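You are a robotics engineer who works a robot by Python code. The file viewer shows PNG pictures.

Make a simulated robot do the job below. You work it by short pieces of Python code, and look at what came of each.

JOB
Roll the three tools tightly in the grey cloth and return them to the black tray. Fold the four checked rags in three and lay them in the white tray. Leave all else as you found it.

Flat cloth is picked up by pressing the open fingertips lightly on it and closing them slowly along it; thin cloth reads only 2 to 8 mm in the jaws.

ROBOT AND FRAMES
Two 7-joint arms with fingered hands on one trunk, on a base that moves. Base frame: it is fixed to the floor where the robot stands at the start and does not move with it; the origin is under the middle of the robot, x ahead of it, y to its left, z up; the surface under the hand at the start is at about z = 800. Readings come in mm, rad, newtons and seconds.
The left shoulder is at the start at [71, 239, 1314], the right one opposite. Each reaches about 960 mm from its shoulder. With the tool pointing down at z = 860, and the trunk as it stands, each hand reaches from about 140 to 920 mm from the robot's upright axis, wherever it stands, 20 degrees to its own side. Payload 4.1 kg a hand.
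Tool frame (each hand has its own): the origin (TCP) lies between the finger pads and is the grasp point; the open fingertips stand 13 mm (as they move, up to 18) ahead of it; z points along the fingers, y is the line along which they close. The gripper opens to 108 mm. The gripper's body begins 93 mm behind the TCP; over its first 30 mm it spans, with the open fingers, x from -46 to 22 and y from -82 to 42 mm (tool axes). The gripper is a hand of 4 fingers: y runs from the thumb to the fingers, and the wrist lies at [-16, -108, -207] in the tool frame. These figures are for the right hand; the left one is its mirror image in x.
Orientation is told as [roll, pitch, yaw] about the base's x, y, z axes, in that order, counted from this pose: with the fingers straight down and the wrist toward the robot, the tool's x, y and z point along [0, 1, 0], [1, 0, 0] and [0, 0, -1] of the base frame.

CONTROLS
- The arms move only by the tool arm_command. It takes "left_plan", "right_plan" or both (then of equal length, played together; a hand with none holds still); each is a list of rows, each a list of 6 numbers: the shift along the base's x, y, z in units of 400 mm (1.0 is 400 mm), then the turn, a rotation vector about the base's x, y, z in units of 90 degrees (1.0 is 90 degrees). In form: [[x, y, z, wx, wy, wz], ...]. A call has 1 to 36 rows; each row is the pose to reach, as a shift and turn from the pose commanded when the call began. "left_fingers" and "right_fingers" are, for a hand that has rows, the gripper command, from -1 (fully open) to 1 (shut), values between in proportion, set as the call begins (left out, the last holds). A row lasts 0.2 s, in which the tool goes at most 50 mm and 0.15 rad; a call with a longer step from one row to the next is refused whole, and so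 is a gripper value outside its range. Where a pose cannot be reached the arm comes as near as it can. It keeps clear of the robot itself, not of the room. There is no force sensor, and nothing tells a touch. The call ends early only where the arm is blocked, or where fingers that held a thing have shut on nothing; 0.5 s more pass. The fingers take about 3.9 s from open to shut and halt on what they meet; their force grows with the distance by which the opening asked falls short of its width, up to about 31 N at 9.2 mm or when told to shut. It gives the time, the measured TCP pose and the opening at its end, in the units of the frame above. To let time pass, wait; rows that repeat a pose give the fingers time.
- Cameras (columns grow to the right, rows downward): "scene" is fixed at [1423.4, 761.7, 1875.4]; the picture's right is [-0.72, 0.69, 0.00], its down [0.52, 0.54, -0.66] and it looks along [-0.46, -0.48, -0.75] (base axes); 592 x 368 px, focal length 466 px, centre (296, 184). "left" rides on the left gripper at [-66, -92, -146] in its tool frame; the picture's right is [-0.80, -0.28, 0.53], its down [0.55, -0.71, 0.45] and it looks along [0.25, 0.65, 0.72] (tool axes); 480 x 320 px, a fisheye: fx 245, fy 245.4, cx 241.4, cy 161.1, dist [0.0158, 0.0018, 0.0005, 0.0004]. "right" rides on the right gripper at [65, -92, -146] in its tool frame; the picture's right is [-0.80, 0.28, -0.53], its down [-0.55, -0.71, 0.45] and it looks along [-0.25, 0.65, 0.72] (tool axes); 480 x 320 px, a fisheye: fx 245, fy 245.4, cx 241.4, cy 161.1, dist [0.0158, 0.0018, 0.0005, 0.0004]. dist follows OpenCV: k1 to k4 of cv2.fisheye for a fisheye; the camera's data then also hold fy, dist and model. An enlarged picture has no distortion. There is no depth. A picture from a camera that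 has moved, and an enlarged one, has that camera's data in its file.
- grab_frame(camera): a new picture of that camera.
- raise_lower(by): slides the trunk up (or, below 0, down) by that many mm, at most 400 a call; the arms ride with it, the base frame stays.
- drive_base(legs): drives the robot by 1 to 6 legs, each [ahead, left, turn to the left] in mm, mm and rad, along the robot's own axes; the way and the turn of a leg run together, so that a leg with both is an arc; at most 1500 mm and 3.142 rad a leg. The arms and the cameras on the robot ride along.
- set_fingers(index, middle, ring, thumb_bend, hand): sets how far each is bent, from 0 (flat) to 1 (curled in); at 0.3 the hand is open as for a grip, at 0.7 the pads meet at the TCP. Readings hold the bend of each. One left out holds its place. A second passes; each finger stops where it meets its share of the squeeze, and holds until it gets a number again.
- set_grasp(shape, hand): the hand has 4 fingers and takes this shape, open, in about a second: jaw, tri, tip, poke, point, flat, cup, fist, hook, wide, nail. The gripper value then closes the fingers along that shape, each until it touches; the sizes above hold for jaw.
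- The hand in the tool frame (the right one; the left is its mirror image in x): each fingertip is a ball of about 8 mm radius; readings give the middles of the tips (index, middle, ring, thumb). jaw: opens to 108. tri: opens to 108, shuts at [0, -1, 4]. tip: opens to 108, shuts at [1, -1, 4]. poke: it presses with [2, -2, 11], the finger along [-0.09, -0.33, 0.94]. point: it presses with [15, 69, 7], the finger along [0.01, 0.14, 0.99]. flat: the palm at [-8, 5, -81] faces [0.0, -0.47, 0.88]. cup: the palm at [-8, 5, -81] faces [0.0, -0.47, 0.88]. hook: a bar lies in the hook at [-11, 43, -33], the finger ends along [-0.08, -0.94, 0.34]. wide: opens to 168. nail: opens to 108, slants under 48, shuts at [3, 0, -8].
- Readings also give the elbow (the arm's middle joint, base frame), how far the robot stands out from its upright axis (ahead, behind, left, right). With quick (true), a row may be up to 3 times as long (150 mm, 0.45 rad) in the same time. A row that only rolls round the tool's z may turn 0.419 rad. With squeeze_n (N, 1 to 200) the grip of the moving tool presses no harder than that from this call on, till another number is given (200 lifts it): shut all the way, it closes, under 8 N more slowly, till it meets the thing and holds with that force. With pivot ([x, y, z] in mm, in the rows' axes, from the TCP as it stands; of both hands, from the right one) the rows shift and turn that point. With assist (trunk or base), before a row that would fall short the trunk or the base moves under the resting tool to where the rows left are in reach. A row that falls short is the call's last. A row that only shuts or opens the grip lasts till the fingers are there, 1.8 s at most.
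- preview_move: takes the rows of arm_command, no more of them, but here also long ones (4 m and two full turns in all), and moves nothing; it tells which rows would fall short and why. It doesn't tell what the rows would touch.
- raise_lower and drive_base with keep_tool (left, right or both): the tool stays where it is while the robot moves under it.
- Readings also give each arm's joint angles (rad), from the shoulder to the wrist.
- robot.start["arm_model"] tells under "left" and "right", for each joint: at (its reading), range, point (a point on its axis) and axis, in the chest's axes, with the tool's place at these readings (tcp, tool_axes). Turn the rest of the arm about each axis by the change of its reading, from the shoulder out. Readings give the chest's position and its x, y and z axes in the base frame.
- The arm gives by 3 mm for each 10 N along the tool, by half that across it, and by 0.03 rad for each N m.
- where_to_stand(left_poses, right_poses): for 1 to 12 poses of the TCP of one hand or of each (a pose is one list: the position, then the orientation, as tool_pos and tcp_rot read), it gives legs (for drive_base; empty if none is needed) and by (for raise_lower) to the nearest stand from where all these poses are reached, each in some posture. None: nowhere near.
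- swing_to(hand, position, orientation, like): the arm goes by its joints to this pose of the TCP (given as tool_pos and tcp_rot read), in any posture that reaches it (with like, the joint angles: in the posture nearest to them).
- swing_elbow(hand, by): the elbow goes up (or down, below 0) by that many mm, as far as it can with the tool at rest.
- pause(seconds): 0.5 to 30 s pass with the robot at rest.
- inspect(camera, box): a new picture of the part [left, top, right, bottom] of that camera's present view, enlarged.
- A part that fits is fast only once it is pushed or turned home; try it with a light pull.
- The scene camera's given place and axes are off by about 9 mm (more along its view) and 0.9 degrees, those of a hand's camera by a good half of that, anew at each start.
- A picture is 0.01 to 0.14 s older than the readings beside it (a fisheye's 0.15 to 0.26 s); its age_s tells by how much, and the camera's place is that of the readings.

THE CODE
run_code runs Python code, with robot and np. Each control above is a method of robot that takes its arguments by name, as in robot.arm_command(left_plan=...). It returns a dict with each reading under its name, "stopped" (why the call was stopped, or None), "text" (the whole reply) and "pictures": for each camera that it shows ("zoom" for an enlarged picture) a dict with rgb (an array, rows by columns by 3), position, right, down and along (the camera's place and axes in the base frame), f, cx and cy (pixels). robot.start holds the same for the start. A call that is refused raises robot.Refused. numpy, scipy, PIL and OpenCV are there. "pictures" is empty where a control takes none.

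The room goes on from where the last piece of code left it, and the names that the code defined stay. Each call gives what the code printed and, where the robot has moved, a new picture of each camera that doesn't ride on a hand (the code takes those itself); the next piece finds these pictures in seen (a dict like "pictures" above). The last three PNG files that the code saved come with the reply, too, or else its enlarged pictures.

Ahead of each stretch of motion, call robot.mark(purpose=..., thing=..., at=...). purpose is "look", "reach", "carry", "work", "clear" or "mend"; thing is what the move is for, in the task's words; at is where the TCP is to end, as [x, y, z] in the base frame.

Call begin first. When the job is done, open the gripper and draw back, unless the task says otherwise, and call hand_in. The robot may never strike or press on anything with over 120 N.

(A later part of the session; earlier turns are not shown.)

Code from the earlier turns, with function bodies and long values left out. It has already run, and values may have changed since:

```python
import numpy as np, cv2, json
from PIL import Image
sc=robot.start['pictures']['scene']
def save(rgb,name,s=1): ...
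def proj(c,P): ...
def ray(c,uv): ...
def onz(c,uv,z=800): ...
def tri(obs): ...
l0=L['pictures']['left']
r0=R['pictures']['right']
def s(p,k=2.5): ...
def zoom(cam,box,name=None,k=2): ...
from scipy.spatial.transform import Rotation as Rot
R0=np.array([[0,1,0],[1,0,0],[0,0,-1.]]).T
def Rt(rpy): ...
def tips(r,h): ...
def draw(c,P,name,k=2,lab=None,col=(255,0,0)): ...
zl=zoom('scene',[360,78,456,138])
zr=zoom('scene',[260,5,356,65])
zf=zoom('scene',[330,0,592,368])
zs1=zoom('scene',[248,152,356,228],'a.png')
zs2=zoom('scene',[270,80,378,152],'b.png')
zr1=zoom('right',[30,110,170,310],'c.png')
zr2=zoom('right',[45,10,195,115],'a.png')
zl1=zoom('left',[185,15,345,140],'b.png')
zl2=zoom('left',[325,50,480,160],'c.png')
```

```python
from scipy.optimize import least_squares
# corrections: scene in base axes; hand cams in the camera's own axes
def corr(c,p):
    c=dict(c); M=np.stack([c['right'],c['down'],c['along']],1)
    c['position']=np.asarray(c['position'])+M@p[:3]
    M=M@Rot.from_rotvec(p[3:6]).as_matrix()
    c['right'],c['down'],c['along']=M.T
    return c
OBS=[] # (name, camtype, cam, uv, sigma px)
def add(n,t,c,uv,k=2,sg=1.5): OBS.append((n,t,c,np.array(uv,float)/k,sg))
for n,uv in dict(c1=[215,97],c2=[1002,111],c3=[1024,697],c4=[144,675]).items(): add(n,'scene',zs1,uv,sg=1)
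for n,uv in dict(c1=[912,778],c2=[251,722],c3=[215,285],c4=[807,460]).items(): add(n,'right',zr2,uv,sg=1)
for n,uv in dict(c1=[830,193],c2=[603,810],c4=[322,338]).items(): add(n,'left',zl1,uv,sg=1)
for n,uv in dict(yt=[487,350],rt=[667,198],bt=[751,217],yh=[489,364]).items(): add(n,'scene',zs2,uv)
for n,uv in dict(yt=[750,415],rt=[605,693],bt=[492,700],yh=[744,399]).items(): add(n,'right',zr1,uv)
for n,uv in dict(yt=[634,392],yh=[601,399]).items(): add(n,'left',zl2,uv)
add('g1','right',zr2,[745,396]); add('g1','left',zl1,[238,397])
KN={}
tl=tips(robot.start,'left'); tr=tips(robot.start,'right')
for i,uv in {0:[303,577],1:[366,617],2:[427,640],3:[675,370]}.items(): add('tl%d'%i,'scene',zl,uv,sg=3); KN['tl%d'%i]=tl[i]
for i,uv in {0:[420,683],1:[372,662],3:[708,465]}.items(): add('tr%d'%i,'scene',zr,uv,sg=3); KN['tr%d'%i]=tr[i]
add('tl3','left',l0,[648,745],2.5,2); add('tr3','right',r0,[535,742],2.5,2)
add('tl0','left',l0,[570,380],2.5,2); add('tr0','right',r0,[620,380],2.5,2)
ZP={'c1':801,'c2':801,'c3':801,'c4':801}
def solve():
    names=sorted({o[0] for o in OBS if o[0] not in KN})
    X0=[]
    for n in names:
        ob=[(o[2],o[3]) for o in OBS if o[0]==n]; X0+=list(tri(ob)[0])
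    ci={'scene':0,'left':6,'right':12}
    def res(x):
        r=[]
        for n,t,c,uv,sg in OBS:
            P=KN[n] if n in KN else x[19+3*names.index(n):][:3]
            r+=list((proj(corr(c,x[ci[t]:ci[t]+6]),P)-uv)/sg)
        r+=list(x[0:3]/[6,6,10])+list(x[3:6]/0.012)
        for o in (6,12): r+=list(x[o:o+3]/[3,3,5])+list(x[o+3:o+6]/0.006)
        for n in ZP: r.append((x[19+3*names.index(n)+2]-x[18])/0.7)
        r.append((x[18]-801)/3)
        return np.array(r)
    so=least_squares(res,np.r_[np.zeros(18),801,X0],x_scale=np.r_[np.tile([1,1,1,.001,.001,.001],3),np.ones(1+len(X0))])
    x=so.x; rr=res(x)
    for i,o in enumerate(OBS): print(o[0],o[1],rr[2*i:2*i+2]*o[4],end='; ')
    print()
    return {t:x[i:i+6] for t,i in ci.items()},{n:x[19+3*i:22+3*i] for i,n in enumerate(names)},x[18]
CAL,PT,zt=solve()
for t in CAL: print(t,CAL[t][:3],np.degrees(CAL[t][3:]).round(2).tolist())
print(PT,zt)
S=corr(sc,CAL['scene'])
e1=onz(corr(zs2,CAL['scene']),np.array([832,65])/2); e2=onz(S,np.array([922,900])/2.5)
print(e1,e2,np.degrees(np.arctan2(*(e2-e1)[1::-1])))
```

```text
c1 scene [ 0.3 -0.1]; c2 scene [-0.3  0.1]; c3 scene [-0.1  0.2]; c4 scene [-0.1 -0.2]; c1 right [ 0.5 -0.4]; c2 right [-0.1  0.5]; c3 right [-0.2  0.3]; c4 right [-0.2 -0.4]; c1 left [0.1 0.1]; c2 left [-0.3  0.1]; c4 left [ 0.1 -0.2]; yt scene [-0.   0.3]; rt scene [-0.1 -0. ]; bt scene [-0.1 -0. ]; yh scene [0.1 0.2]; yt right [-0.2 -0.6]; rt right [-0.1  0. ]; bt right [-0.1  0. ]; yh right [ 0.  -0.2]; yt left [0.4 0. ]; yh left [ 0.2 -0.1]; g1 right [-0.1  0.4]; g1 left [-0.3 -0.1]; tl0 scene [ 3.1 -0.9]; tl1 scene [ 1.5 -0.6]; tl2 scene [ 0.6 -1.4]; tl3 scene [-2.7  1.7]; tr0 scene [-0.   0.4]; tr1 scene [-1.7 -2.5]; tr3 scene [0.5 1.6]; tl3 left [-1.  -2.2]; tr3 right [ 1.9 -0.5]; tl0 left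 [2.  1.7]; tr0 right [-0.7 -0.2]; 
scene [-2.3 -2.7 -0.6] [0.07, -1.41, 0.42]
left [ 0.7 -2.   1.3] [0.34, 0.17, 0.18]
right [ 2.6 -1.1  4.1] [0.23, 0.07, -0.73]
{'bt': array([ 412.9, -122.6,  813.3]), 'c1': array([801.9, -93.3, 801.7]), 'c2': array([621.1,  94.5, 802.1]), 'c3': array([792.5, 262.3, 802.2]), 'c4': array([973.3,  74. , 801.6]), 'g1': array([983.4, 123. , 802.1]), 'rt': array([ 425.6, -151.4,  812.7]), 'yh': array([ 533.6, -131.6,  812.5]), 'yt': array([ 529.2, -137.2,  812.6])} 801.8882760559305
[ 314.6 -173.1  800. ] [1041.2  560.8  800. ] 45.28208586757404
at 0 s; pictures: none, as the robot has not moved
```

```python
TH=np.radians(-45.0)
RB=Rot.from_euler('z',TH).as_matrix()   # bench axes in base frame
def W(p): return np.asarray(p,float)@RB.T
def B(p): return np.asarray(p,float)@RB
def cam(name): return corr(robot.grab_frame(camera=name)['pictures'][name],CAL[name])
def zc(name,box): return corr(zoom(name,box),CAL[name])
def zat(name,PB,half=60,c=None):
    "enlarged picture round a bench point"
    c=c or cam(name); PB=np.asarray(PB,float)
    cs=np.array([PB+[a*half,b*half,0] for a in(-1,1) for b in(-1,1)])
    uv=proj(c,W(cs)); h,w=c['rgb'].shape[:2]
    bx=[max(0,uv[:,0].min()),max(0,uv[:,1].min()),min(w,uv[:,0].max()+1),min(h,uv[:,1].max()+1)]
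    return zc(name,bx)
def ortho(cs,X=(320,760),Y=(50,1400),z=802,k=1.0,name=None,grid=50,gain=1.0,marks=None):
    "top view: picture up = +X (to the wall), picture left = +Y"
    if isinstance(cs,dict): cs=[cs]
    xs=X[1]-(np.arange(int((X[1]-X[0])*k))+.5)/k; ys=Y[1]-(np.arange(int((Y[1]-Y[0])*k))+.5)/k
    G=np.stack(list(np.meshgrid(xs,ys,indexing='ij'))+[np.full((len(xs),len(ys)),z)],-1)
    out=np.zeros(G.shape,np.uint8)
    for c in cs:
        uv=np.nan_to_num(proj(c,W(G)),nan=-99).astype(np.float32)-0.5
        h,w=c['rgb'].shape[:2]
        im=cv2.remap(np.asarray(c['rgb']).astype(np.uint8),uv[...,0],uv[...,1],cv2.INTER_CUBIC)
        m=(uv[...,0]>=1)&(uv[...,0]<w-2)&(uv[...,1]>=1)&(uv[...,1]<h-2)
        out[m]=im[m]
    raw=out.copy()
    out=np.clip(out*float(gain),0,255).astype(np.uint8)
    if grid:
        ov=out.copy()
        for x in range(int(np.ceil(X[0]/grid)*grid),int(X[1])+1,grid):
            r=int(round((X[1]-x)*k)); cv2.line(ov,(0,r),(out.shape[1],r),(0,255,255),1); cv2.putText(out,str(x),(2,r-2),0,0.45,(255,255,0),1); cv2.putText(ov,str(x),(2,r-2),0,0.45,(255,255,0),1)
        for y in range(int(np.ceil(Y[0]/grid)*grid),int(Y[1])+1,grid):
            q=int(round((Y[1]-y)*k)); cv2.line(ov,(q,0),(q,out.shape[0]),(0,255,255),1); cv2.putText(out,str(y),(q+2,12),0,0.45,(255,255,0),1); cv2.putText(ov,str(y),(q+2,12),0,0.45,(255,255,0),1)
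        out=cv2.addWeighted(ov,0.25,out,0.75,0)
    if marks is not None:
        for p in marks: cv2.drawMarker(out,(int((Y[1]-p[1])*k),int((X[1]-p[0])*k)),(255,0,255),cv2.MARKER_CROSS,10,1)
    if name: Image.fromarray(out).save(name)
    return raw
zz=[S]+[zc('scene',b) for b in ([195,220,395,368],[225,65,375,235],[200,225,310,300],[200,285,310,368],[280,240,390,315],[270,295,380,368])]
ortho(zz,X=(280,760),Y=(50,1400),k=1.2,name='a.png',gain=1.3)
ortho(corr(zs2,CAL['scene']),X=(320,520),Y=(80,480),z=812,k=4,name='b.png',gain=1.5,grid=20)
for n in PT: print(n,B(PT[n]))
for n,p,z in [('cab floor',[1197,470],0),('cab floor2',[1332,905],0),('box',[927,892],200),('box',[1073,890],200),('backwall',[740,158],0),('backwall',[1000,157],0),('base',[1183,455],270),('base',[890,400],270)]:
    print(n,B(onz(S,np.array(p)/2.5,z)))
l0c=corr(l0,CAL['left']); r0c=corr(r0,CAL['right'])
print('box',[B(tri([(S,np.array(a)/2.5),(r0c,np.array(b)/2.5)])[0]) for a,b in [([947,918],[83,356])]], B(tri([(l0c,np.array([676,610])/2.5),(r0c,np.array([83,356])/2.5)])[0]))
```

```text
bt [378.6 205.3 813.3]
c1 [633.  501.1 801.7]
c2 [372.3 506.  802.1]
c3 [374.9 745.9 802.2]
c4 [635.9 740.6 801.6]
g1 [608.4 782.3 802.1]
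rt [408.  193.9 812.7]
yh [470.4 284.3 812.5]
yt [471.2 277.2 812.6]
cab floor [-401.4  -93.7    0. ]
cab floor2 [-406.2  821.8   -0. ]
box [259.  892.4 200. ]
box [ 49.3 885.  200. ]
backwall [  598.4 -1236.      0. ]
backwall [ -122.  -1237.9     0. ]
base [-259.   105.6  270. ]
base [266.9 -30.8 270. ]
box [array([212.6, 877.9,  60.8])] [213.4 871.3  72.9]
at 0 s; pictures: a.png, b.png
```

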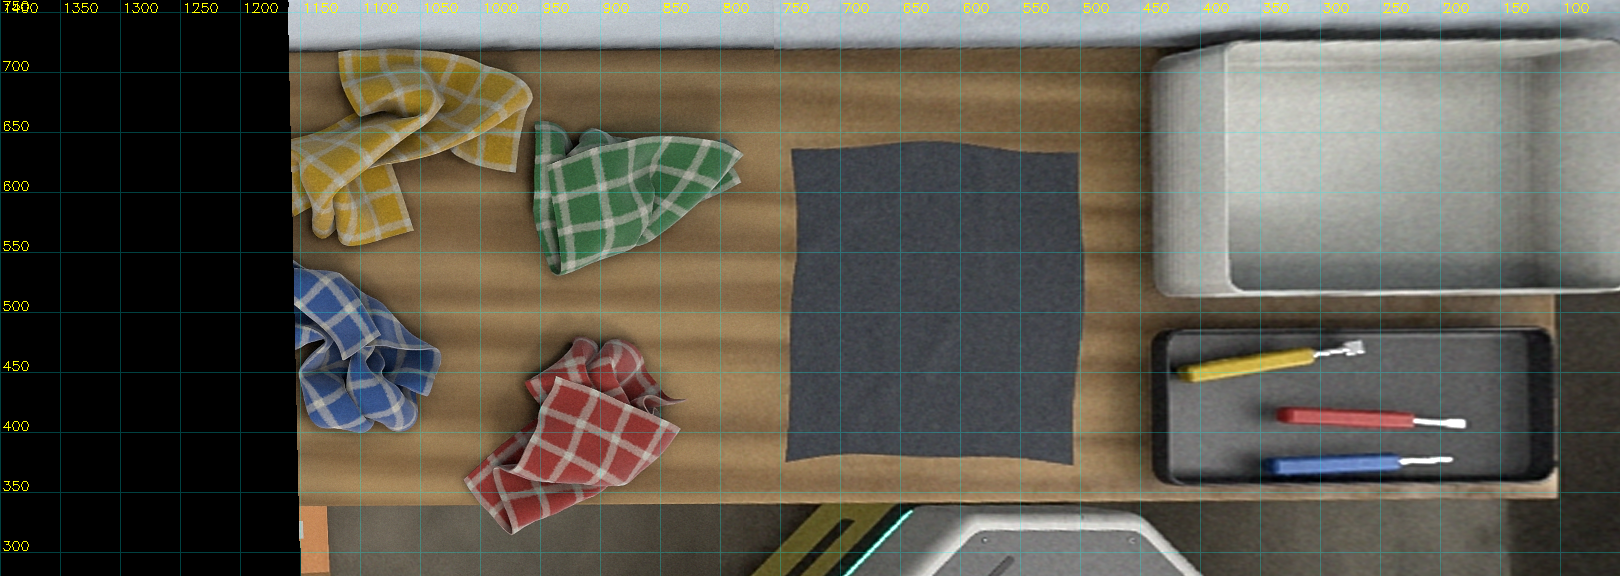

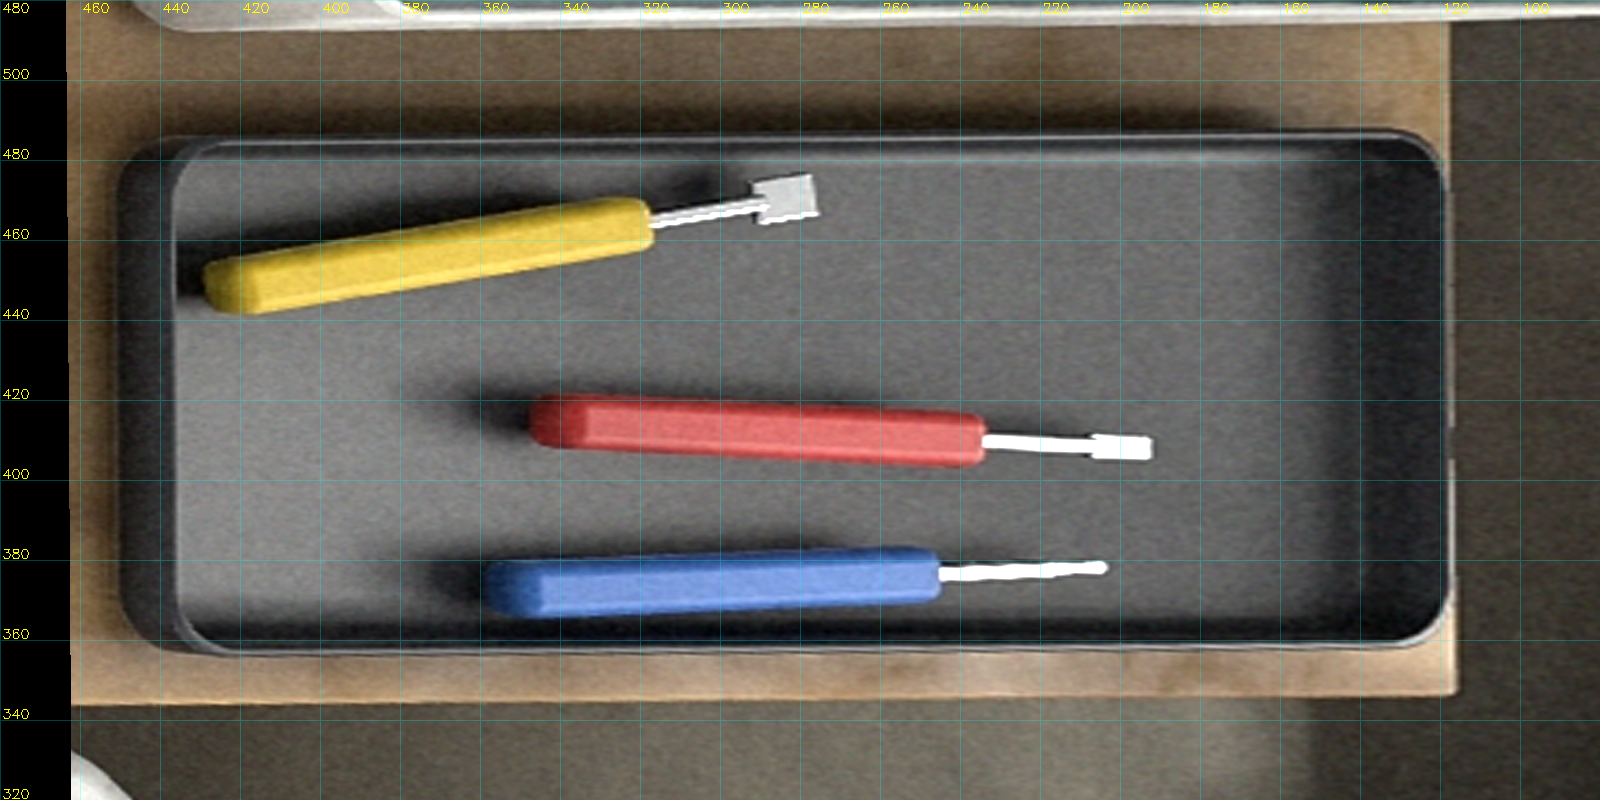

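```python
za=zc('left',[215,215,305,305]); save(za['rgb'],'a.png',2)
zb=zc('scene',[345,115,480,245]); save(zb['rgb'],'b.png',2)
ortho([r0c],X=(-200,400),Y=(600,1300),z=68,k=1.2,name='c.png',gain=1.5)
print('box from left cam',[B(onz(l0c,np.array(p)/2.5,68)) for p in ([618,577],[711,600],[675,722])])
print('box from scene',[B(onz(S,np.array(p)/2.5,68)) for p in ([927,892],[1073,890])])
print('box from right',[B(onz(r0c,np.array(p)/2.5,68)) for p in ([98,291],[100,388],[0,398])])
# rim heights
zs2c=corr(zs2,CAL['scene']); zr1c=corr(zr1,CAL['right']); zl2c=corr(zl2,CAL['left']); zl1c=corr(zl1,CAL['left']); zr2c=corr(zr2,CAL['right'])
print('black rim corner',[B(tri(o)[0]) for o in ([(zs2c,np.array([832,665])/2),(zr1c,np.array([360,92])/2),(zl2c,np.array([27,668])/2)],[(zs2c,np.array([448,667])/2),(zr1c,np.array([708,92])/2),(zl2c,np.array([88,446])/2)])])
print('white rim corner',B(tri([(zs2c,np.array([340,560])/2),(zr1c,np.array([803,44])/2),(zl2c,np.array([92,289])/2)])[0]))
print('handle/shaft joints',[B(tri(o)[0]) for o in ([(zs2c,np.array([506,430])/2),(zr1c,np.array([713,323])/2),(zl2c,np.array([444,431])/2)],[(zs2c,np.array([664,273])/2),(zr1c,np.array([594,559])/2),(zl2c,np.array([853,535])/2)],[(zs2c,np.array([760,293])/2),(zr1c,np.array([471,563])/2),(zl2c,np.array([786,642])/2)])])
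```

```text
box from left cam [array([ 237.4, 1022.8,   68. ]), array([251.3, 814. ,  68. ]), array([ 21.9, 795.2,  68. ])]
box from scene [array([242.4, 841.2,  68. ]), array([ 16.2, 833.2,  68. ])]
box from right [array([ 240.1, 1021.6,   68. ]), array([246.8, 802.1,  68. ]), array([ 41.4, 803.9,  68. ])]
black rim corner [array([360.2, 437.7, 818.3]), array([482.4, 439.7, 816.1])]
white rim corner [517.6 437.4 862.8]
handle/shaft joints [array([464.4, 320.6, 813.7]), array([410. , 238.5, 814.3]), array([376.8, 249.7, 814.5])]
at 0 s; pictures: a.png, b.png, c.png
```

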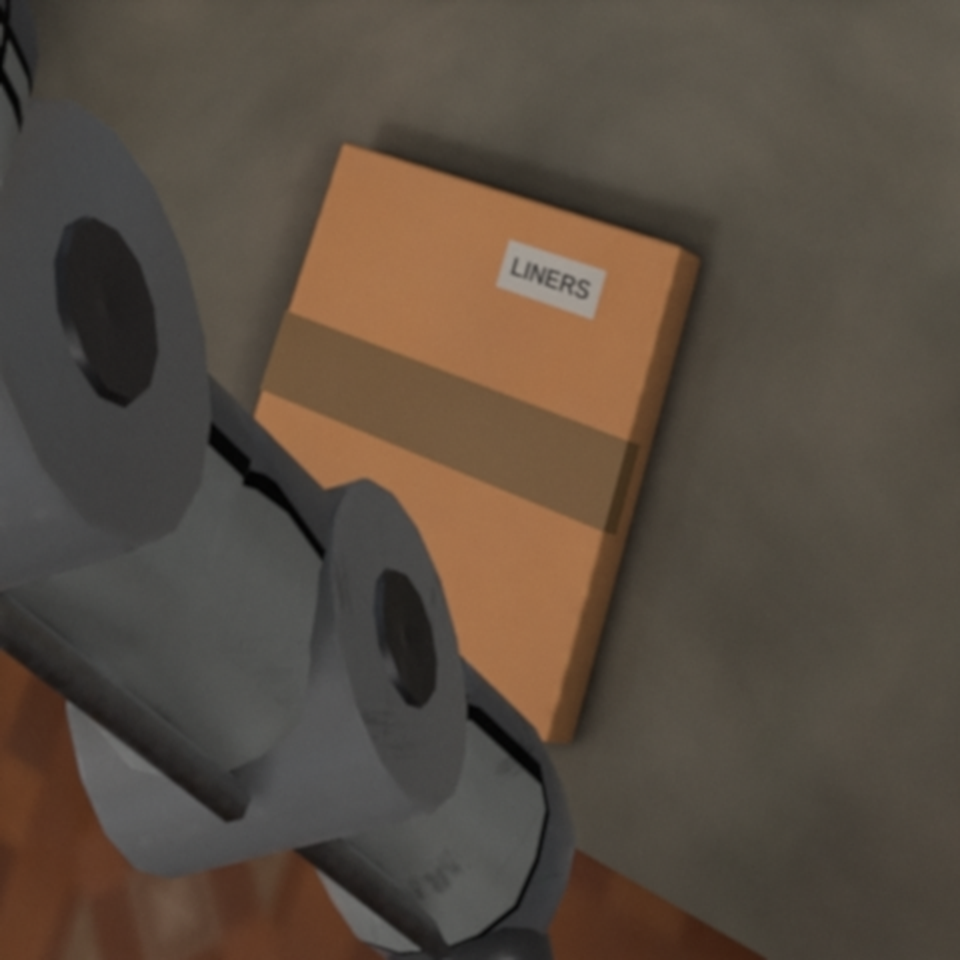

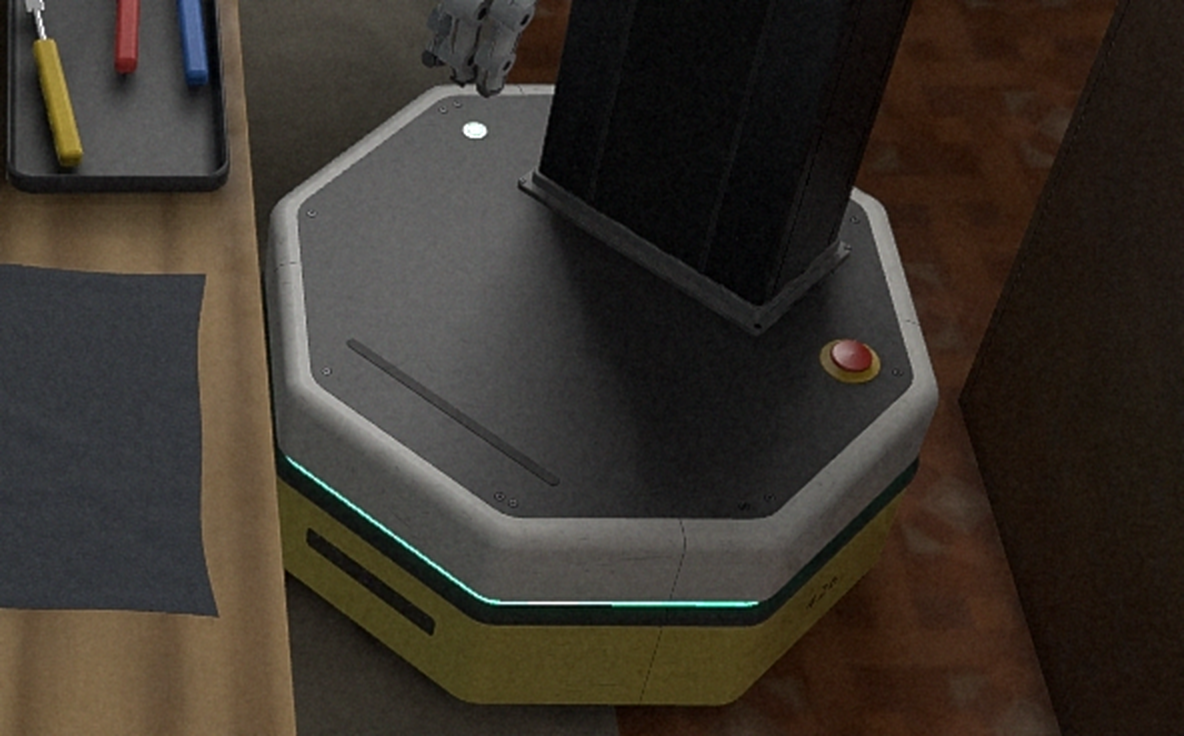

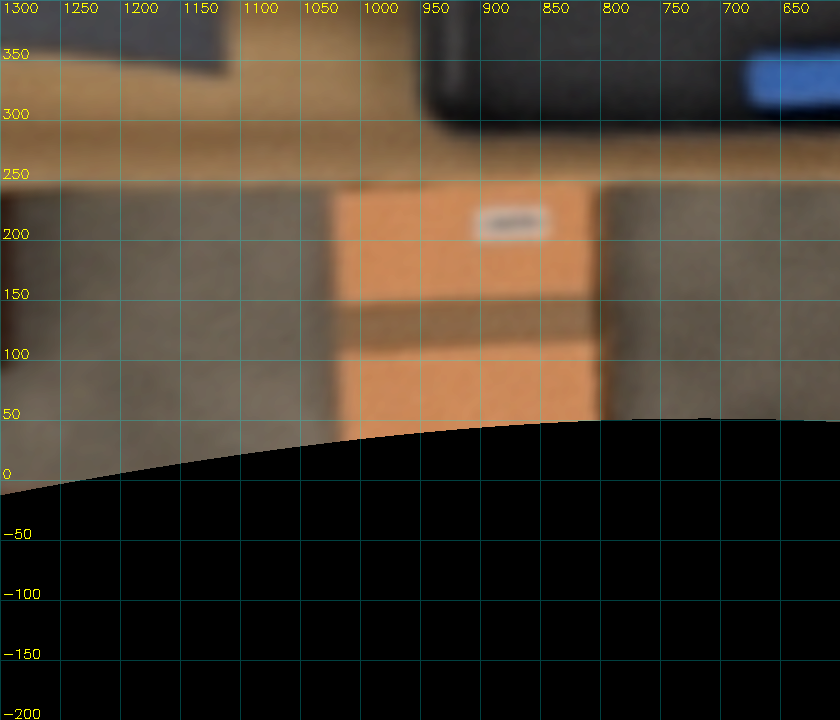

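```python
AM=robot.start['arm_model']
def fk(h,q):
    m=AM[h]; Rr=np.eye(3); t=np.zeros(3); pts=[]
    for i in range(7):
        p=np.array(m['point'][i]); a=np.array(m['axis'][i]); a=a/np.linalg.norm(a)
        pts.append(Rr@p+t)
        Ri=Rot.from_rotvec(a*(q[i]-m['at'][i])).as_matrix()
        t=Rr@(p-Ri@p)+t; Rr=Rr@Ri
    return Rr@np.array(m['tcp'])+t, Rr@np.array(m['tool_axes']).T, np.array(pts)
def RBt(tilt=0,yaw=0,roll=0):
    "tool axes in bench frame; tilt>0: fingers point ahead (away from wrist); yaw about z; roll about the closing line"
    return (Rot.from_euler('z',yaw,degrees=True)*Rot.from_euler('y',-tilt,degrees=True)*Rot.from_euler('x',roll,degrees=True)).as_matrix()@R0
def ik(h,PB,RBm,stand,q0=None,tries=1):
    X,Y,hd,zc_=stand; Rz=Rot.from_euler('z',hd,degrees=True).as_matrix()
    p=Rz.T@(np.asarray(PB,float)-[X,Y,zc_])-[3.4,0,0]; Rm=Rz.T@RBm
    rg=np.array(AM[h]['range']); best=None
    for k in range(tries):
        qi=np.array(AM[h]['at'] if q0 is None else q0)
        if k: qi=qi+np.random.randn(7)*0.6
        qi=np.clip(qi,rg[:,0]+.06,rg[:,1]-.06)
        def res(q):
            t,Rr,_=fk(h,q)
            return np.r_[(t-p)/100,Rot.from_matrix(Rr@Rm.T).as_rotvec()*3,0.02*(q-qi),0.3*np.maximum(0,0.25-(q-rg[:,0])),0.3*np.maximum(0,0.25-(rg[:,1]-q))]
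        so=least_squares(res,qi,bounds=(rg[:,0]+.02,rg[:,1]-.02),max_nfev=60)
        e=np.linalg.norm(res(so.x)[:6])*100
        if best is None or e<best[1]: best=(so.x,e)
        if e<2: break
    q,e=best
    return q,e,np.min(np.minimum(q-rg[:,0],rg[:,1]-q)),(fk(h,q)[2]+[3.4,0,0])@Rz.T+[X,Y,zc_]
np.set_printoptions(precision=2,suppress=True,linewidth=160)
T=[('right',[375,297,815],0,0),('right',[455,372,815],0,8),('right',[460,630,815],0,0),('right',[390,545,815],0,0),('left',[390,700,815],0,0),('right',[480,630,830],-45,0),('right',[480,630,830],40,0),('left',[480,630,830],-45,0),('left',[480,630,830],40,0),('right',[650,180,830],0,0),('left',[650,380,830],0,0),('left',[620,970,815],0,30),('left',[440,1040,815],0,60),('right',[400,840,815],0,45),('right',[610,790,815],0,30),('right',[450,500,1080],0,0),('left',[450,740,1080],0,0)]
for st in [(0,470,0,1314),(-30,470,10,1314),(-30,470,10,1400)]:
    print(st)
    for h,p,t,y in T:
        q,e,mg,pts=ik(h,p,RBt(t,y),st,tries=3); print('  ',h,p,t,y,q,'err %.1f margin %.2f'%(e,mg),'elbow',pts[3].round())
```

```text
(0, 470, 0, 1314)
   right [375, 297, 815] 0 0 [-0.15  0.57 -0.88  2.24 -0.3  -1.33  1.01] err 0.0 margin 0.28 elbow [ 30.  46. 981.]
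   right [455, 372, 815] 0 8 [ 0.1   0.44 -0.93  2.06 -0.16 -1.35  0.93] err 0.0 margin 0.45 elbow [131.  92. 962.]
   right [460, 630, 815] 0 0 [ 0.42 -0.08 -1.23  1.51 -0.27 -1.57  1.35] err 0.0 margin 0.32 elbow [231. 304. 971.]
   right [390, 545, 815] 0 0 [ 0.22  0.11 -1.28  1.84 -0.39 -1.64  1.3 ] err 0.0 margin 0.36 elbow [167. 224. 942.]
   left [390, 700, 815] 0 0 [-0.34  0.31 -0.47  2.24 -0.17 -1.23  0.5 ] err 0.0 margin 0.28 elbow [-36. 807. 957.]
   right [480, 630, 830] -45 0 [ 0.78 -0.16 -0.91  1.16  0.66 -1.74  1.14] err 0.1 margin 0.25 elbow [ 333.  349. 1051.]
   right [480, 630, 830] 40 0 [ 0.49 -0.03 -1.6   1.28 -0.85 -1.55  1.85] err 0.1 margin 0.38 elbow [247. 286. 975.]
   left [480, 630, 830] -45 0 [ 0.54  0.56 -0.83  1.79  0.9  -1.77  1.  ] err 0.0 margin 0.24 elbow [ 294.  874. 1043.]
   left [480, 630, 830] 40 0 [-0.06  0.6  -0.97  1.8  -1.22 -0.92  1.78] err 0.1 margin 0.71 elbow [ 65. 904. 983.]
   right [650, 180, 830] 0 0 [ 0.33  0.56 -0.52  1.66  0.27 -1.12  0.66] err 0.0 margin 0.85 elbow [ 223.   49. 1011.]
   left [650, 380, 830] 0 0 [ 0.57 -0.15 -0.72  1.18 -0.23 -1.26  0.95] err 0.0 margin 0.25 elbow [ 284.  610. 1006.]
   left [620, 970, 815] 0 30 [ 0.21  0.46 -0.03  1.49  0.1  -1.16  0.64] err 0.0 margin 0.85 elbow [186. 875. 986.]
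   left [440, 1040, 815] 0 60 [-0.11  0.35  0.19  1.81 -0.14 -1.37  0.93] err 0.0 margin 0.64 elbow [ 59. 847. 956.]
   right [400, 840, 815] 0 45 [ 1.   -0.31 -1.71  1.16  0.35 -1.01  1.31] err 0.6 margin 0.09 elbow [ 336.  419. 1096.]
   right [610, 790, 815] 0 30 [ 1.23 -0.36 -1.83  0.6   0.82 -0.66  1.24] err 2.0 margin 0.04 elbow [ 356.  452. 1154.]
   right [450, 500, 1080] 0 0 [ 1.48  0.54 -1.55  2.45  0.82 -1.78  2.2 ] err 0.6 margin 0.06 elbow [ 469.  168. 1322.]
   left [450, 740, 1080] 0 0 [ 0.39 -0.38  0.21  2.49 -0.43 -1.99 -0.44] err 42.0 margin 0.02 elbow [222. 563. 991.]
(-30, 470, 10, 1314)
   right [375, 297, 815] 0 0 [-0.27  0.61 -0.73  2.26 -0.3  -1.3   1.06] err 0.0 margin 0.25 elbow [ 36.  38. 995.]
   right [455, 372, 815] 0 8 [ 0.01  0.52 -0.78  2.1  -0.15 -1.33  0.97] err 0.0 margin 0.41 elbow [137.  84. 971.]
   right [460, 630, 815] 0 0 [ 0.41  0.03 -1.1   1.59 -0.26 -1.59  1.37] err 0.0 margin 0.41 elbow [240. 301. 967.]
   right [390, 545, 815] 0 0 [ 0.19  0.2  -1.15  1.9  -0.38 -1.66  1.33] err 0.0 margin 0.35 elbow [177. 220. 943.]
   left [390, 700, 815] 0 0 [-0.12  0.26 -0.58  2.1  -0.12 -1.28  0.45] err 0.0 margin 0.41 elbow [-36. 794. 939.]
   right [480, 630, 830] -45 0 [ 0.74  0.03 -0.82  1.28  0.7  -1.76  1.19] err 0.0 margin 0.24 elbow [ 344.  341. 1042.]
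   right [480, 630, 830] 40 0 [ 0.48  0.1  -1.48  1.35 -0.84 -1.58  1.86] err 0.1 margin 0.42 elbow [260. 285. 974.]
   left [480, 630, 830] -45 0 [ 0.7   0.32 -0.88  1.49  0.85 -1.77  0.83] err 0.0 margin 0.24 elbow [ 260.  829. 1048.]
   left [480, 630, 830] 40 0 [ 0.06  0.44 -0.95  1.67 -1.17 -0.74  1.66] err 0.1 margin 0.84 elbow [ 15. 863. 959.]
   right [650, 180, 830] 0 0 [ 0.2   0.66 -0.37  1.69  0.3  -1.1   0.68] err 0.0 margin 0.82 elbow [ 223.   46. 1019.]
   left [650, 380, 830] 0 0 [ 0.92 -0.17 -1.18  0.88  0.19 -1.09  1.22] err 0.1 margin 0.23 elbow [ 303.  633. 1084.]
   left [620, 970, 815] 0 30 [ 0.47  0.37 -0.23  1.23  0.09 -1.08  0.65] err 0.0 margin 0.77 elbow [ 186.  868. 1011.]
   left [440, 1040, 815] 0 60 [ 0.12  0.35 -0.02  1.64 -0.17 -1.37  0.96] err 0.0 margin 0.64 elbow [ 55. 858. 961.]
   right [400, 840, 815] 0 45 [ 0.79 -0.17 -1.4   1.23  0.16 -1.11  1.1 ] err 0.1 margin 0.24 elbow [ 308.  415. 1045.]
   right [610, 790, 815] 0 30 [ 1.   -0.16 -1.26  0.72  0.38 -0.85  1.04] err 0.2 margin 0.24 elbow [ 353.  440. 1105.]
   right [450, 500, 1080] 0 0 [ 1.33  0.73 -1.45  2.49  0.79 -1.86  2.15] err 4.4 margin 0.02 elbow [ 473.  169. 1291.]
   left [450, 740, 1080] 0 0 [ 0.58  0.79 -0.61  2.48  0.6  -1.79  1.01] err 0.7 margin 0.04 elbow [ 176.  991. 1103.]
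(-30, 470, 10, 1400)
   right [375, 297, 815] 0 0 [-0.28  0.56 -0.75  1.99 -0.38 -1.06  1.15] err 0.0 margin 0.53 elbow [  26.   52. 1073.]
   right [455, 372, 815] 0 8 [-0.03  0.47 -0.81  1.84 -0.24 -1.09  1.03] err 0.0 margin 0.67 elbow [ 119.   97. 1049.]
   right [460, 630, 815] 0 0 [ 0.37  0.02 -1.14  1.34 -0.31 -1.36  1.47] err 0.0 margin 0.42 elbow [ 223.  304. 1047.]
   right [390, 545, 815] 0 0 [ 0.15  0.19 -1.16  1.66 -0.43 -1.42  1.43] err 0.0 margin 0.58 elbow [ 159.  216. 1025.]
   left [390, 700, 815] 0 0 [-0.15  0.24 -0.59  1.86 -0.16 -1.01  0.48] err 0.0 margin 0.64 elbow [ -48.  786. 1025.]
   right [480, 630, 830] -45 0 [ 0.68 -0.11 -0.73  0.96  0.51 -1.57  1.  ] err 0.1 margin 0.29 elbow [ 310.  379. 1115.]
   right [480, 630, 830] 40 0 [ 0.47  0.03 -1.58  1.03 -0.82 -1.49  2.11] err 0.1 margin 0.43 elbow [ 246.  311. 1057.]
   left [480, 630, 830] -45 0 [ 0.53 -0.03 -0.46  1.14  0.28 -1.72  0.41] err 0.0 margin 0.29 elbow [ 218.  711. 1081.]
   left [480, 630, 830] 40 0 [-0.29 -0.28 -0.26  1.53 -0.08  0.01 -0.24] err 0.6 margin 0.12 elbow [ -47.  595. 1039.]
   right [650, 180, 830] 0 0 [ 0.2   0.6  -0.44  1.45  0.23 -0.87  0.7 ] err 0.0 margin 1.00 elbow [ 220.   68. 1090.]
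   left [650, 380, 830] 0 0 [ 1.06 -0.27 -1.83  0.51  0.63 -0.71  1.53] err 1.5 margin 0.13 elbow [ 307.  591. 1194.]
   left [620, 970, 815] 0 30 [ 0.5   0.33 -0.3   0.93  0.06 -0.81  0.72] err 0.1 margin 0.74 elbow [ 197.  853. 1097.]
   left [440, 1040, 815] 0 60 [ 0.11  0.34 -0.09  1.4  -0.22 -1.13  1.08] err 0.0 margin 0.74 elbow [  52.  851. 1044.]
   right [400, 840, 815] 0 45 [ 0.84 -0.22 -1.66  0.94  0.21 -0.84  1.31] err 0.3 margin 0.18 elbow [ 301.  435. 1139.]
   right [610, 790, 815] 0 30 [ 1.13 -0.33 -2.35  0.35  1.18 -0.4   1.38] err 14.7 margin 0.07 elbow [ 321.  485. 1201.]
   right [450, 500, 1080] 0 0 [ 1.19  0.69 -1.62  2.4   0.53 -1.79  2.16] err 0.5 margin 0.11 elbow [ 461.  166. 1318.]
   left [450, 740, 1080] 0 0 [ 0.27  0.38 -0.44  2.34  0.22 -1.79  0.54] err 0.3 margin 0.18 elbow [ 112.  864. 1062.]
at 0 s; pictures: none, as the robot has not moved
```

```python
def show(r,keys=None):
    print('t',r['t'],'stopped',r['stopped'])
    for h in ('left','right'):
        if h+'_tool_pos' not in r: continue
        Rm=RB.T@Rt(r[h+'_tcp_rot']); e=Rot.from_matrix(Rm@R0.T).as_euler('xyz',degrees=True)
        print(h,'B',B(r[h+'_tool_pos']).round(1),'tilt %.1f yaw %.1f roll %.1f'%(-e[1],e[2],e[0]),'open',r[h+'_opening'],r.get(h+'_shape'),'bend',r.get(h+'_bend'),'q',r.get(h+'_joint angles'))
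robot.mark(purpose='reach',thing='the three tools',at=W([514,363,1109]).round().tolist())
r=robot.raise_lower(by=80)
r=robot.drive_base(legs=[[0,0,-0.611],[62,466,0]])
print(r['text']); show(r)
LAST=r
```

```text
t: 8.2
left_tool_pos: [486.8, -9.7, 1023.2]
left_tcp_rot: [0.002, 0.004, -0.363]
left_opening: 107.7
left_shape: jaw
left_bend: [0.3, 0.3, 0.3, 0.3]
left_fingertips: [[-8.9, 60.6, 3.3], [10.6, 61.6, 3.5], [27.6, 60.7, 0.2], [7.2, -61.0, 1.4]]
left_joint angles: [0.038, 0.171, -0.531, 2.367, -0.178, -1.759, 0.506]
left_elbow: [208.0, 230.0, 1016.0]
right_tool_pos: [404.0, -364.8, 1109.6]
right_tcp_rot: [-0.003, 0.002, -0.358]
right_opening: 107.1
right_shape: jaw
right_bend: [0.3, 0.3, 0.3, 0.3]
right_fingertips: [[9.1, 61.1, 4.0], [-9.7, 61.9, 4.3], [-28.2, 62.0, -0.1], [-7.4, -61.5, 1.9]]
right_joint angles: [0.368, 0.539, -0.532, 2.447, 0.258, -1.923, 0.866]
right_elbow: [76.0, -469.0, 1092.0]
trunk travel left (down, up): [-901.0, 39.0]
robot x, y, heading: [0.5, -1.9, -0.359]
stands out: [590.0, 290.0, 360.0, 490.0]
chest position: [3.3, -1.6, 1394.0]
chest axes: [[0.9346, -0.3557, -0.0026], [0.3557, 0.9346, 0.0003], [0.0023, -0.0011, 1.0]]
stopped in leg 1: the robot was blocked (the scanner: something stands in an arm's way); the commanded pose is now the measured one
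t 8.2 stopped stopped in leg 1: the robot was blocked (the scanner: something stands in an arm's way); the commanded pose is now the measured one
left B [ 351.1  337.4 1023.2] tilt -0.2 yaw 24.2 roll 0.1 open 107.7 jaw bend [0.3, 0.3, 0.3, 0.3] q [0.038, 0.171, -0.531, 2.367, -0.178, -1.759, 0.506]
right B [ 543.6   27.7 1109.6] tilt -0.1 yaw 24.5 roll -0.2 open 107.1 jaw bend [0.3, 0.3, 0.3, 0.3] q [0.368, 0.539, -0.532, 2.447, 0.258, -1.923, 0.866]
at 8 s; pictures: scene
```

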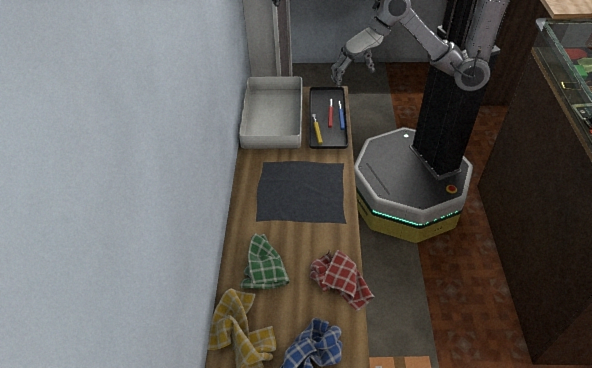

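```python
rc=cam('right'); lc=cam('left'); save(rc['rgb'],'a.png',2.5); save(lc['rgb'],'b.png',2.5)
z=zc('scene',[215,0,375,100]); draw(z,tips(LAST,'right'),'c.png')
print(B(tips(LAST,'right')))
```

```text
[[ 595.45   61.31 1105.45]
 [ 603.97   44.53 1105.21]
 [ 611.74   27.76 1109.66]
 [ 490.72   -4.51 1107.85]]
at 8 s; pictures: a.png, b.png, c.png
```

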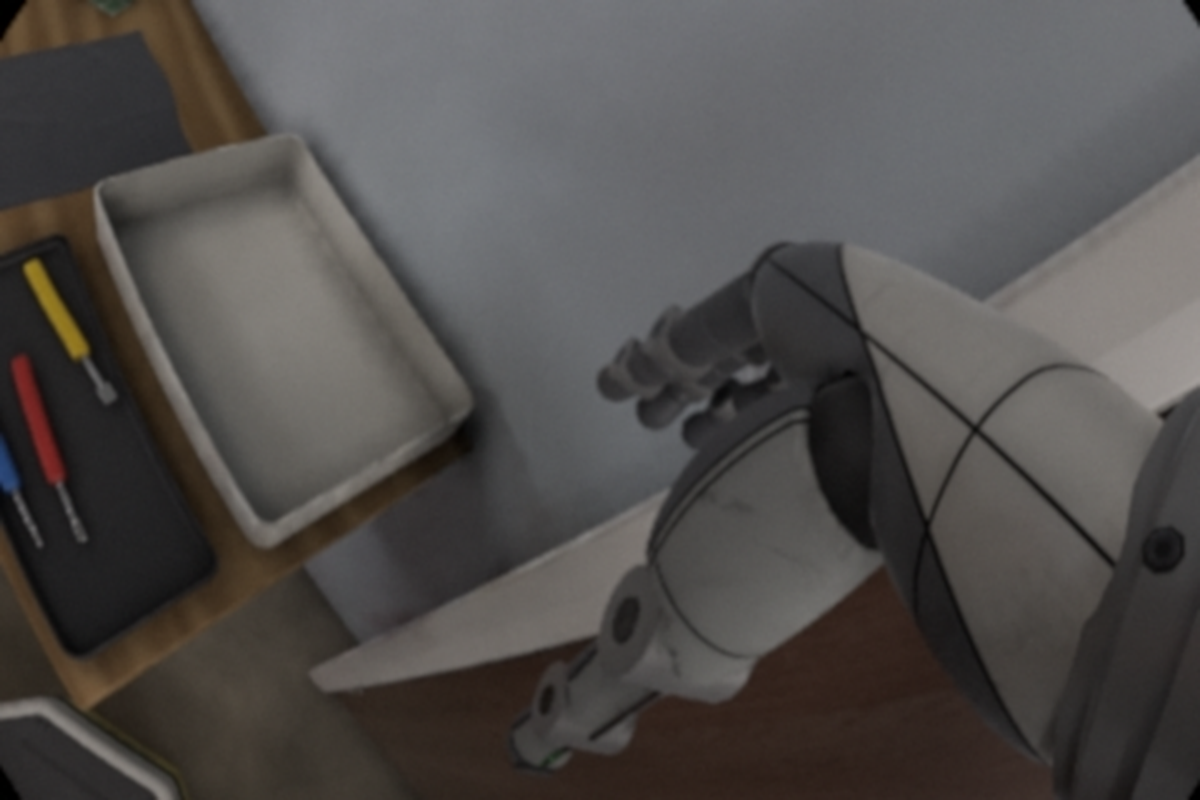

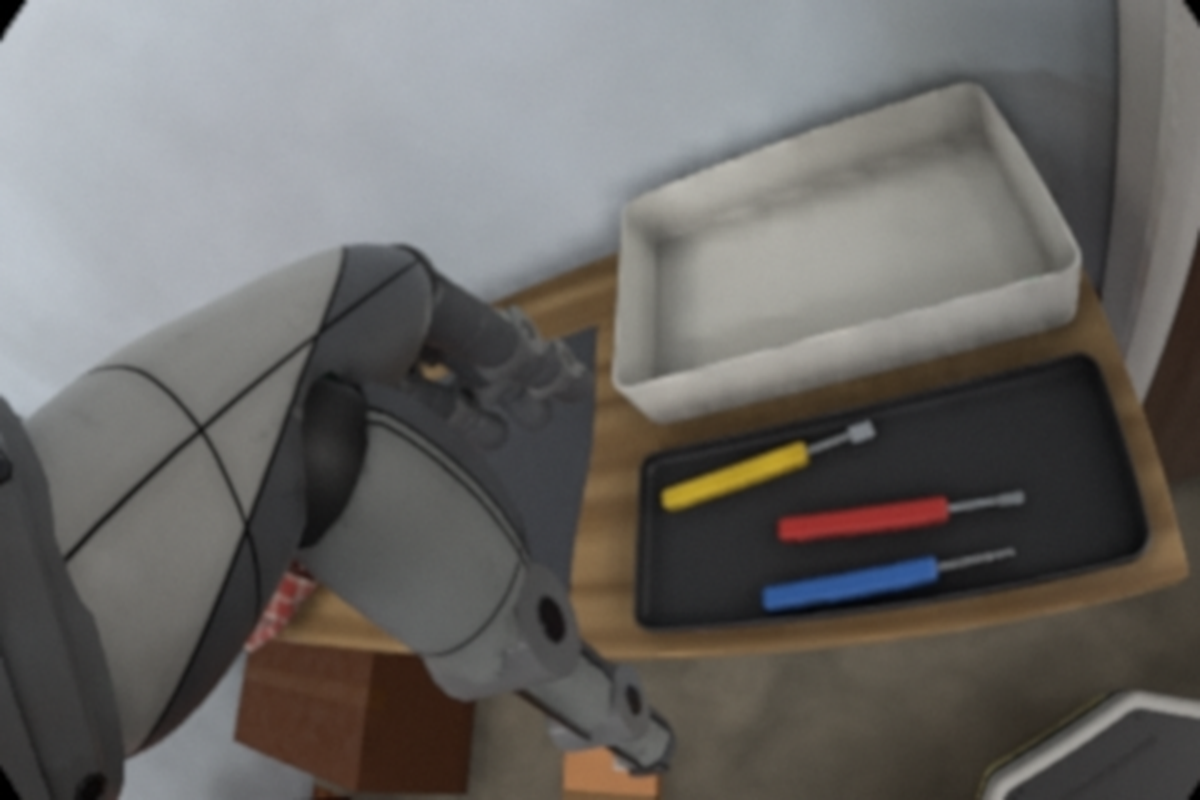

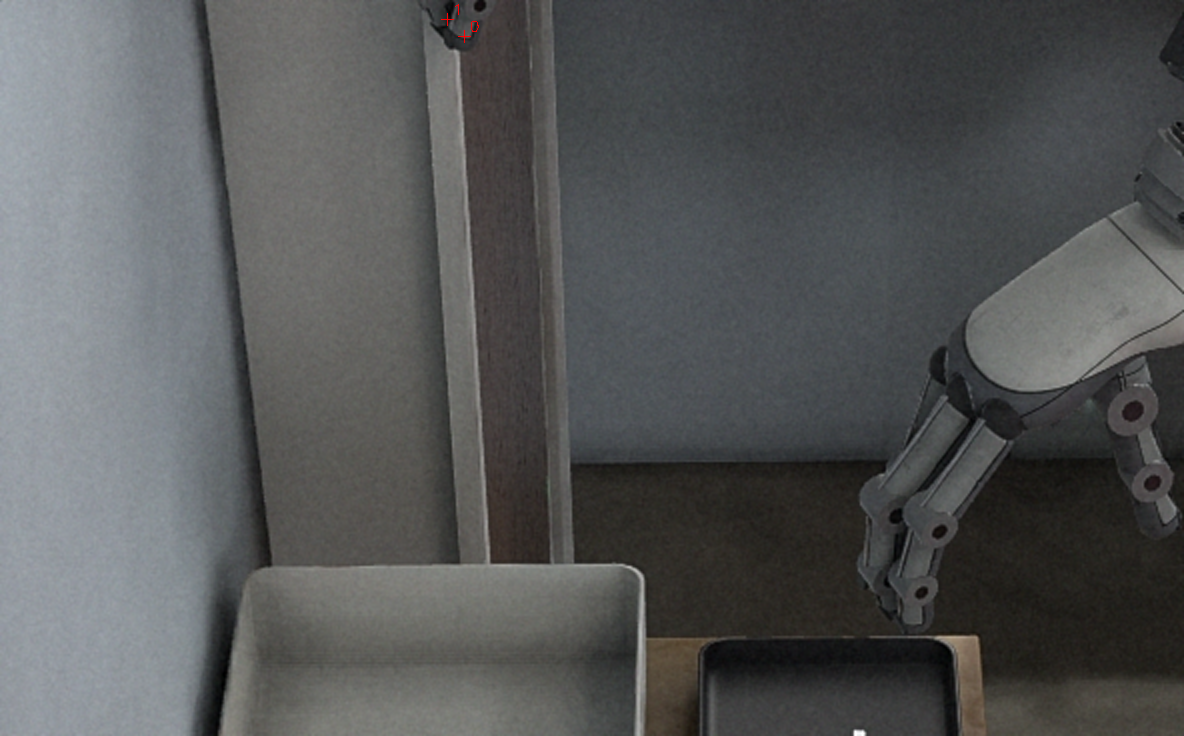

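```python
robot.mark(purpose='reach',thing='the three tools',at=W([514,363,1109]).round().tolist())
r=robot.drive_base(legs=[[119,457,-0.252]])
print(r['text']); show(r); LAST=r
print(B(list(r['robot x, y, heading'][:2])+[0]),np.degrees(r['robot x, y, heading'][2])+45)
```

```text
t: 11.5
left_tool_pos: [786.0, 211.3, 1023.1]
left_tcp_rot: [0.0, 0.004, -0.623]
left_opening: 107.7
left_shape: jaw
left_bend: [0.3, 0.3, 0.3, 0.3]
left_fingertips: [[-8.9, 60.6, 3.3], [10.6, 61.6, 3.5], [27.6, 60.7, 0.2], [7.2, -61.0, 1.4]]
left_joint angles: [0.04, 0.171, -0.529, 2.367, -0.178, -1.759, 0.506]
left_elbow: [578.0, 514.0, 1016.0]
right_tool_pos: [614.4, -110.7, 1109.5]
right_tcp_rot: [-0.002, 0.002, -0.62]
right_opening: 107.1
right_shape: jaw
right_bend: [0.3, 0.3, 0.3, 0.3]
right_fingertips: [[9.1, 61.1, 4.0], [-9.7, 61.9, 4.3], [-28.2, 62.0, -0.1], [-7.4, -61.5, 1.9]]
right_joint angles: [0.367, 0.539, -0.531, 2.447, 0.258, -1.922, 0.867]
right_elbow: [271.0, -127.0, 1092.0]
trunk travel left (down, up): [-901.0, 39.0]
robot x, y, heading: [317.2, 347.9, -0.625]
stands out: [590.0, 290.0, 360.0, 490.0]
chest position: [320.7, 343.3, 1394.0]
chest axes: [[0.8121, -0.5834, -0.0027], [0.5834, 0.8122, -0.0001], [0.0023, -0.0015, 1.0]]
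t 11.5 stopped None
left B [ 406.4  705.2 1023.1] tilt -0.2 yaw 9.3 roll 0.0 open 107.7 jaw bend [0.3, 0.3, 0.3, 0.3] q [0.04, 0.171, -0.529, 2.367, -0.178, -1.759, 0.506]
right B [ 512.7  356.2 1109.5] tilt -0.1 yaw 9.5 roll -0.1 open 107.1 jaw bend [0.3, 0.3, 0.3, 0.3] q [0.367, 0.539, -0.531, 2.447, 0.258, -1.922, 0.867]
[-21.71 470.3    0.  ] 9.190137804323548
at 12 s; pictures: scene
```

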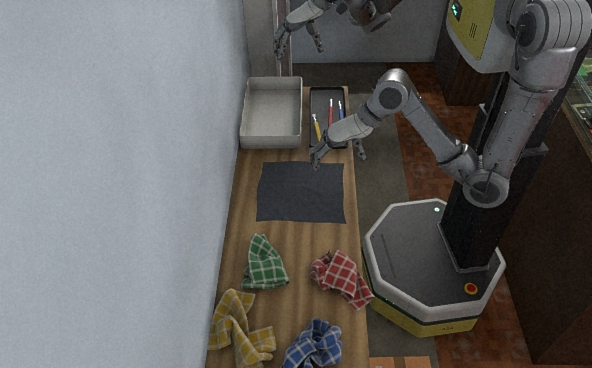

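```python
rc=cam('right'); lc=cam('left'); S=cam('scene')
zrt=zat('right',[420,310,812],110,rc); save(zrt['rgb'],'a.png',2)
ortho([rc,zrt],X=(320,520),Y=(80,480),z=813,k=4,name='b.png',gain=2,grid=20,marks=[B(PT[n]) for n in('bt','rt','yt','yh')])
z=zc('scene',[295,105,391,175]); draw(z,tips(LAST,'left'),'c.png')
```

```text
at 12 s; pictures: a.png, b.png, c.png
```

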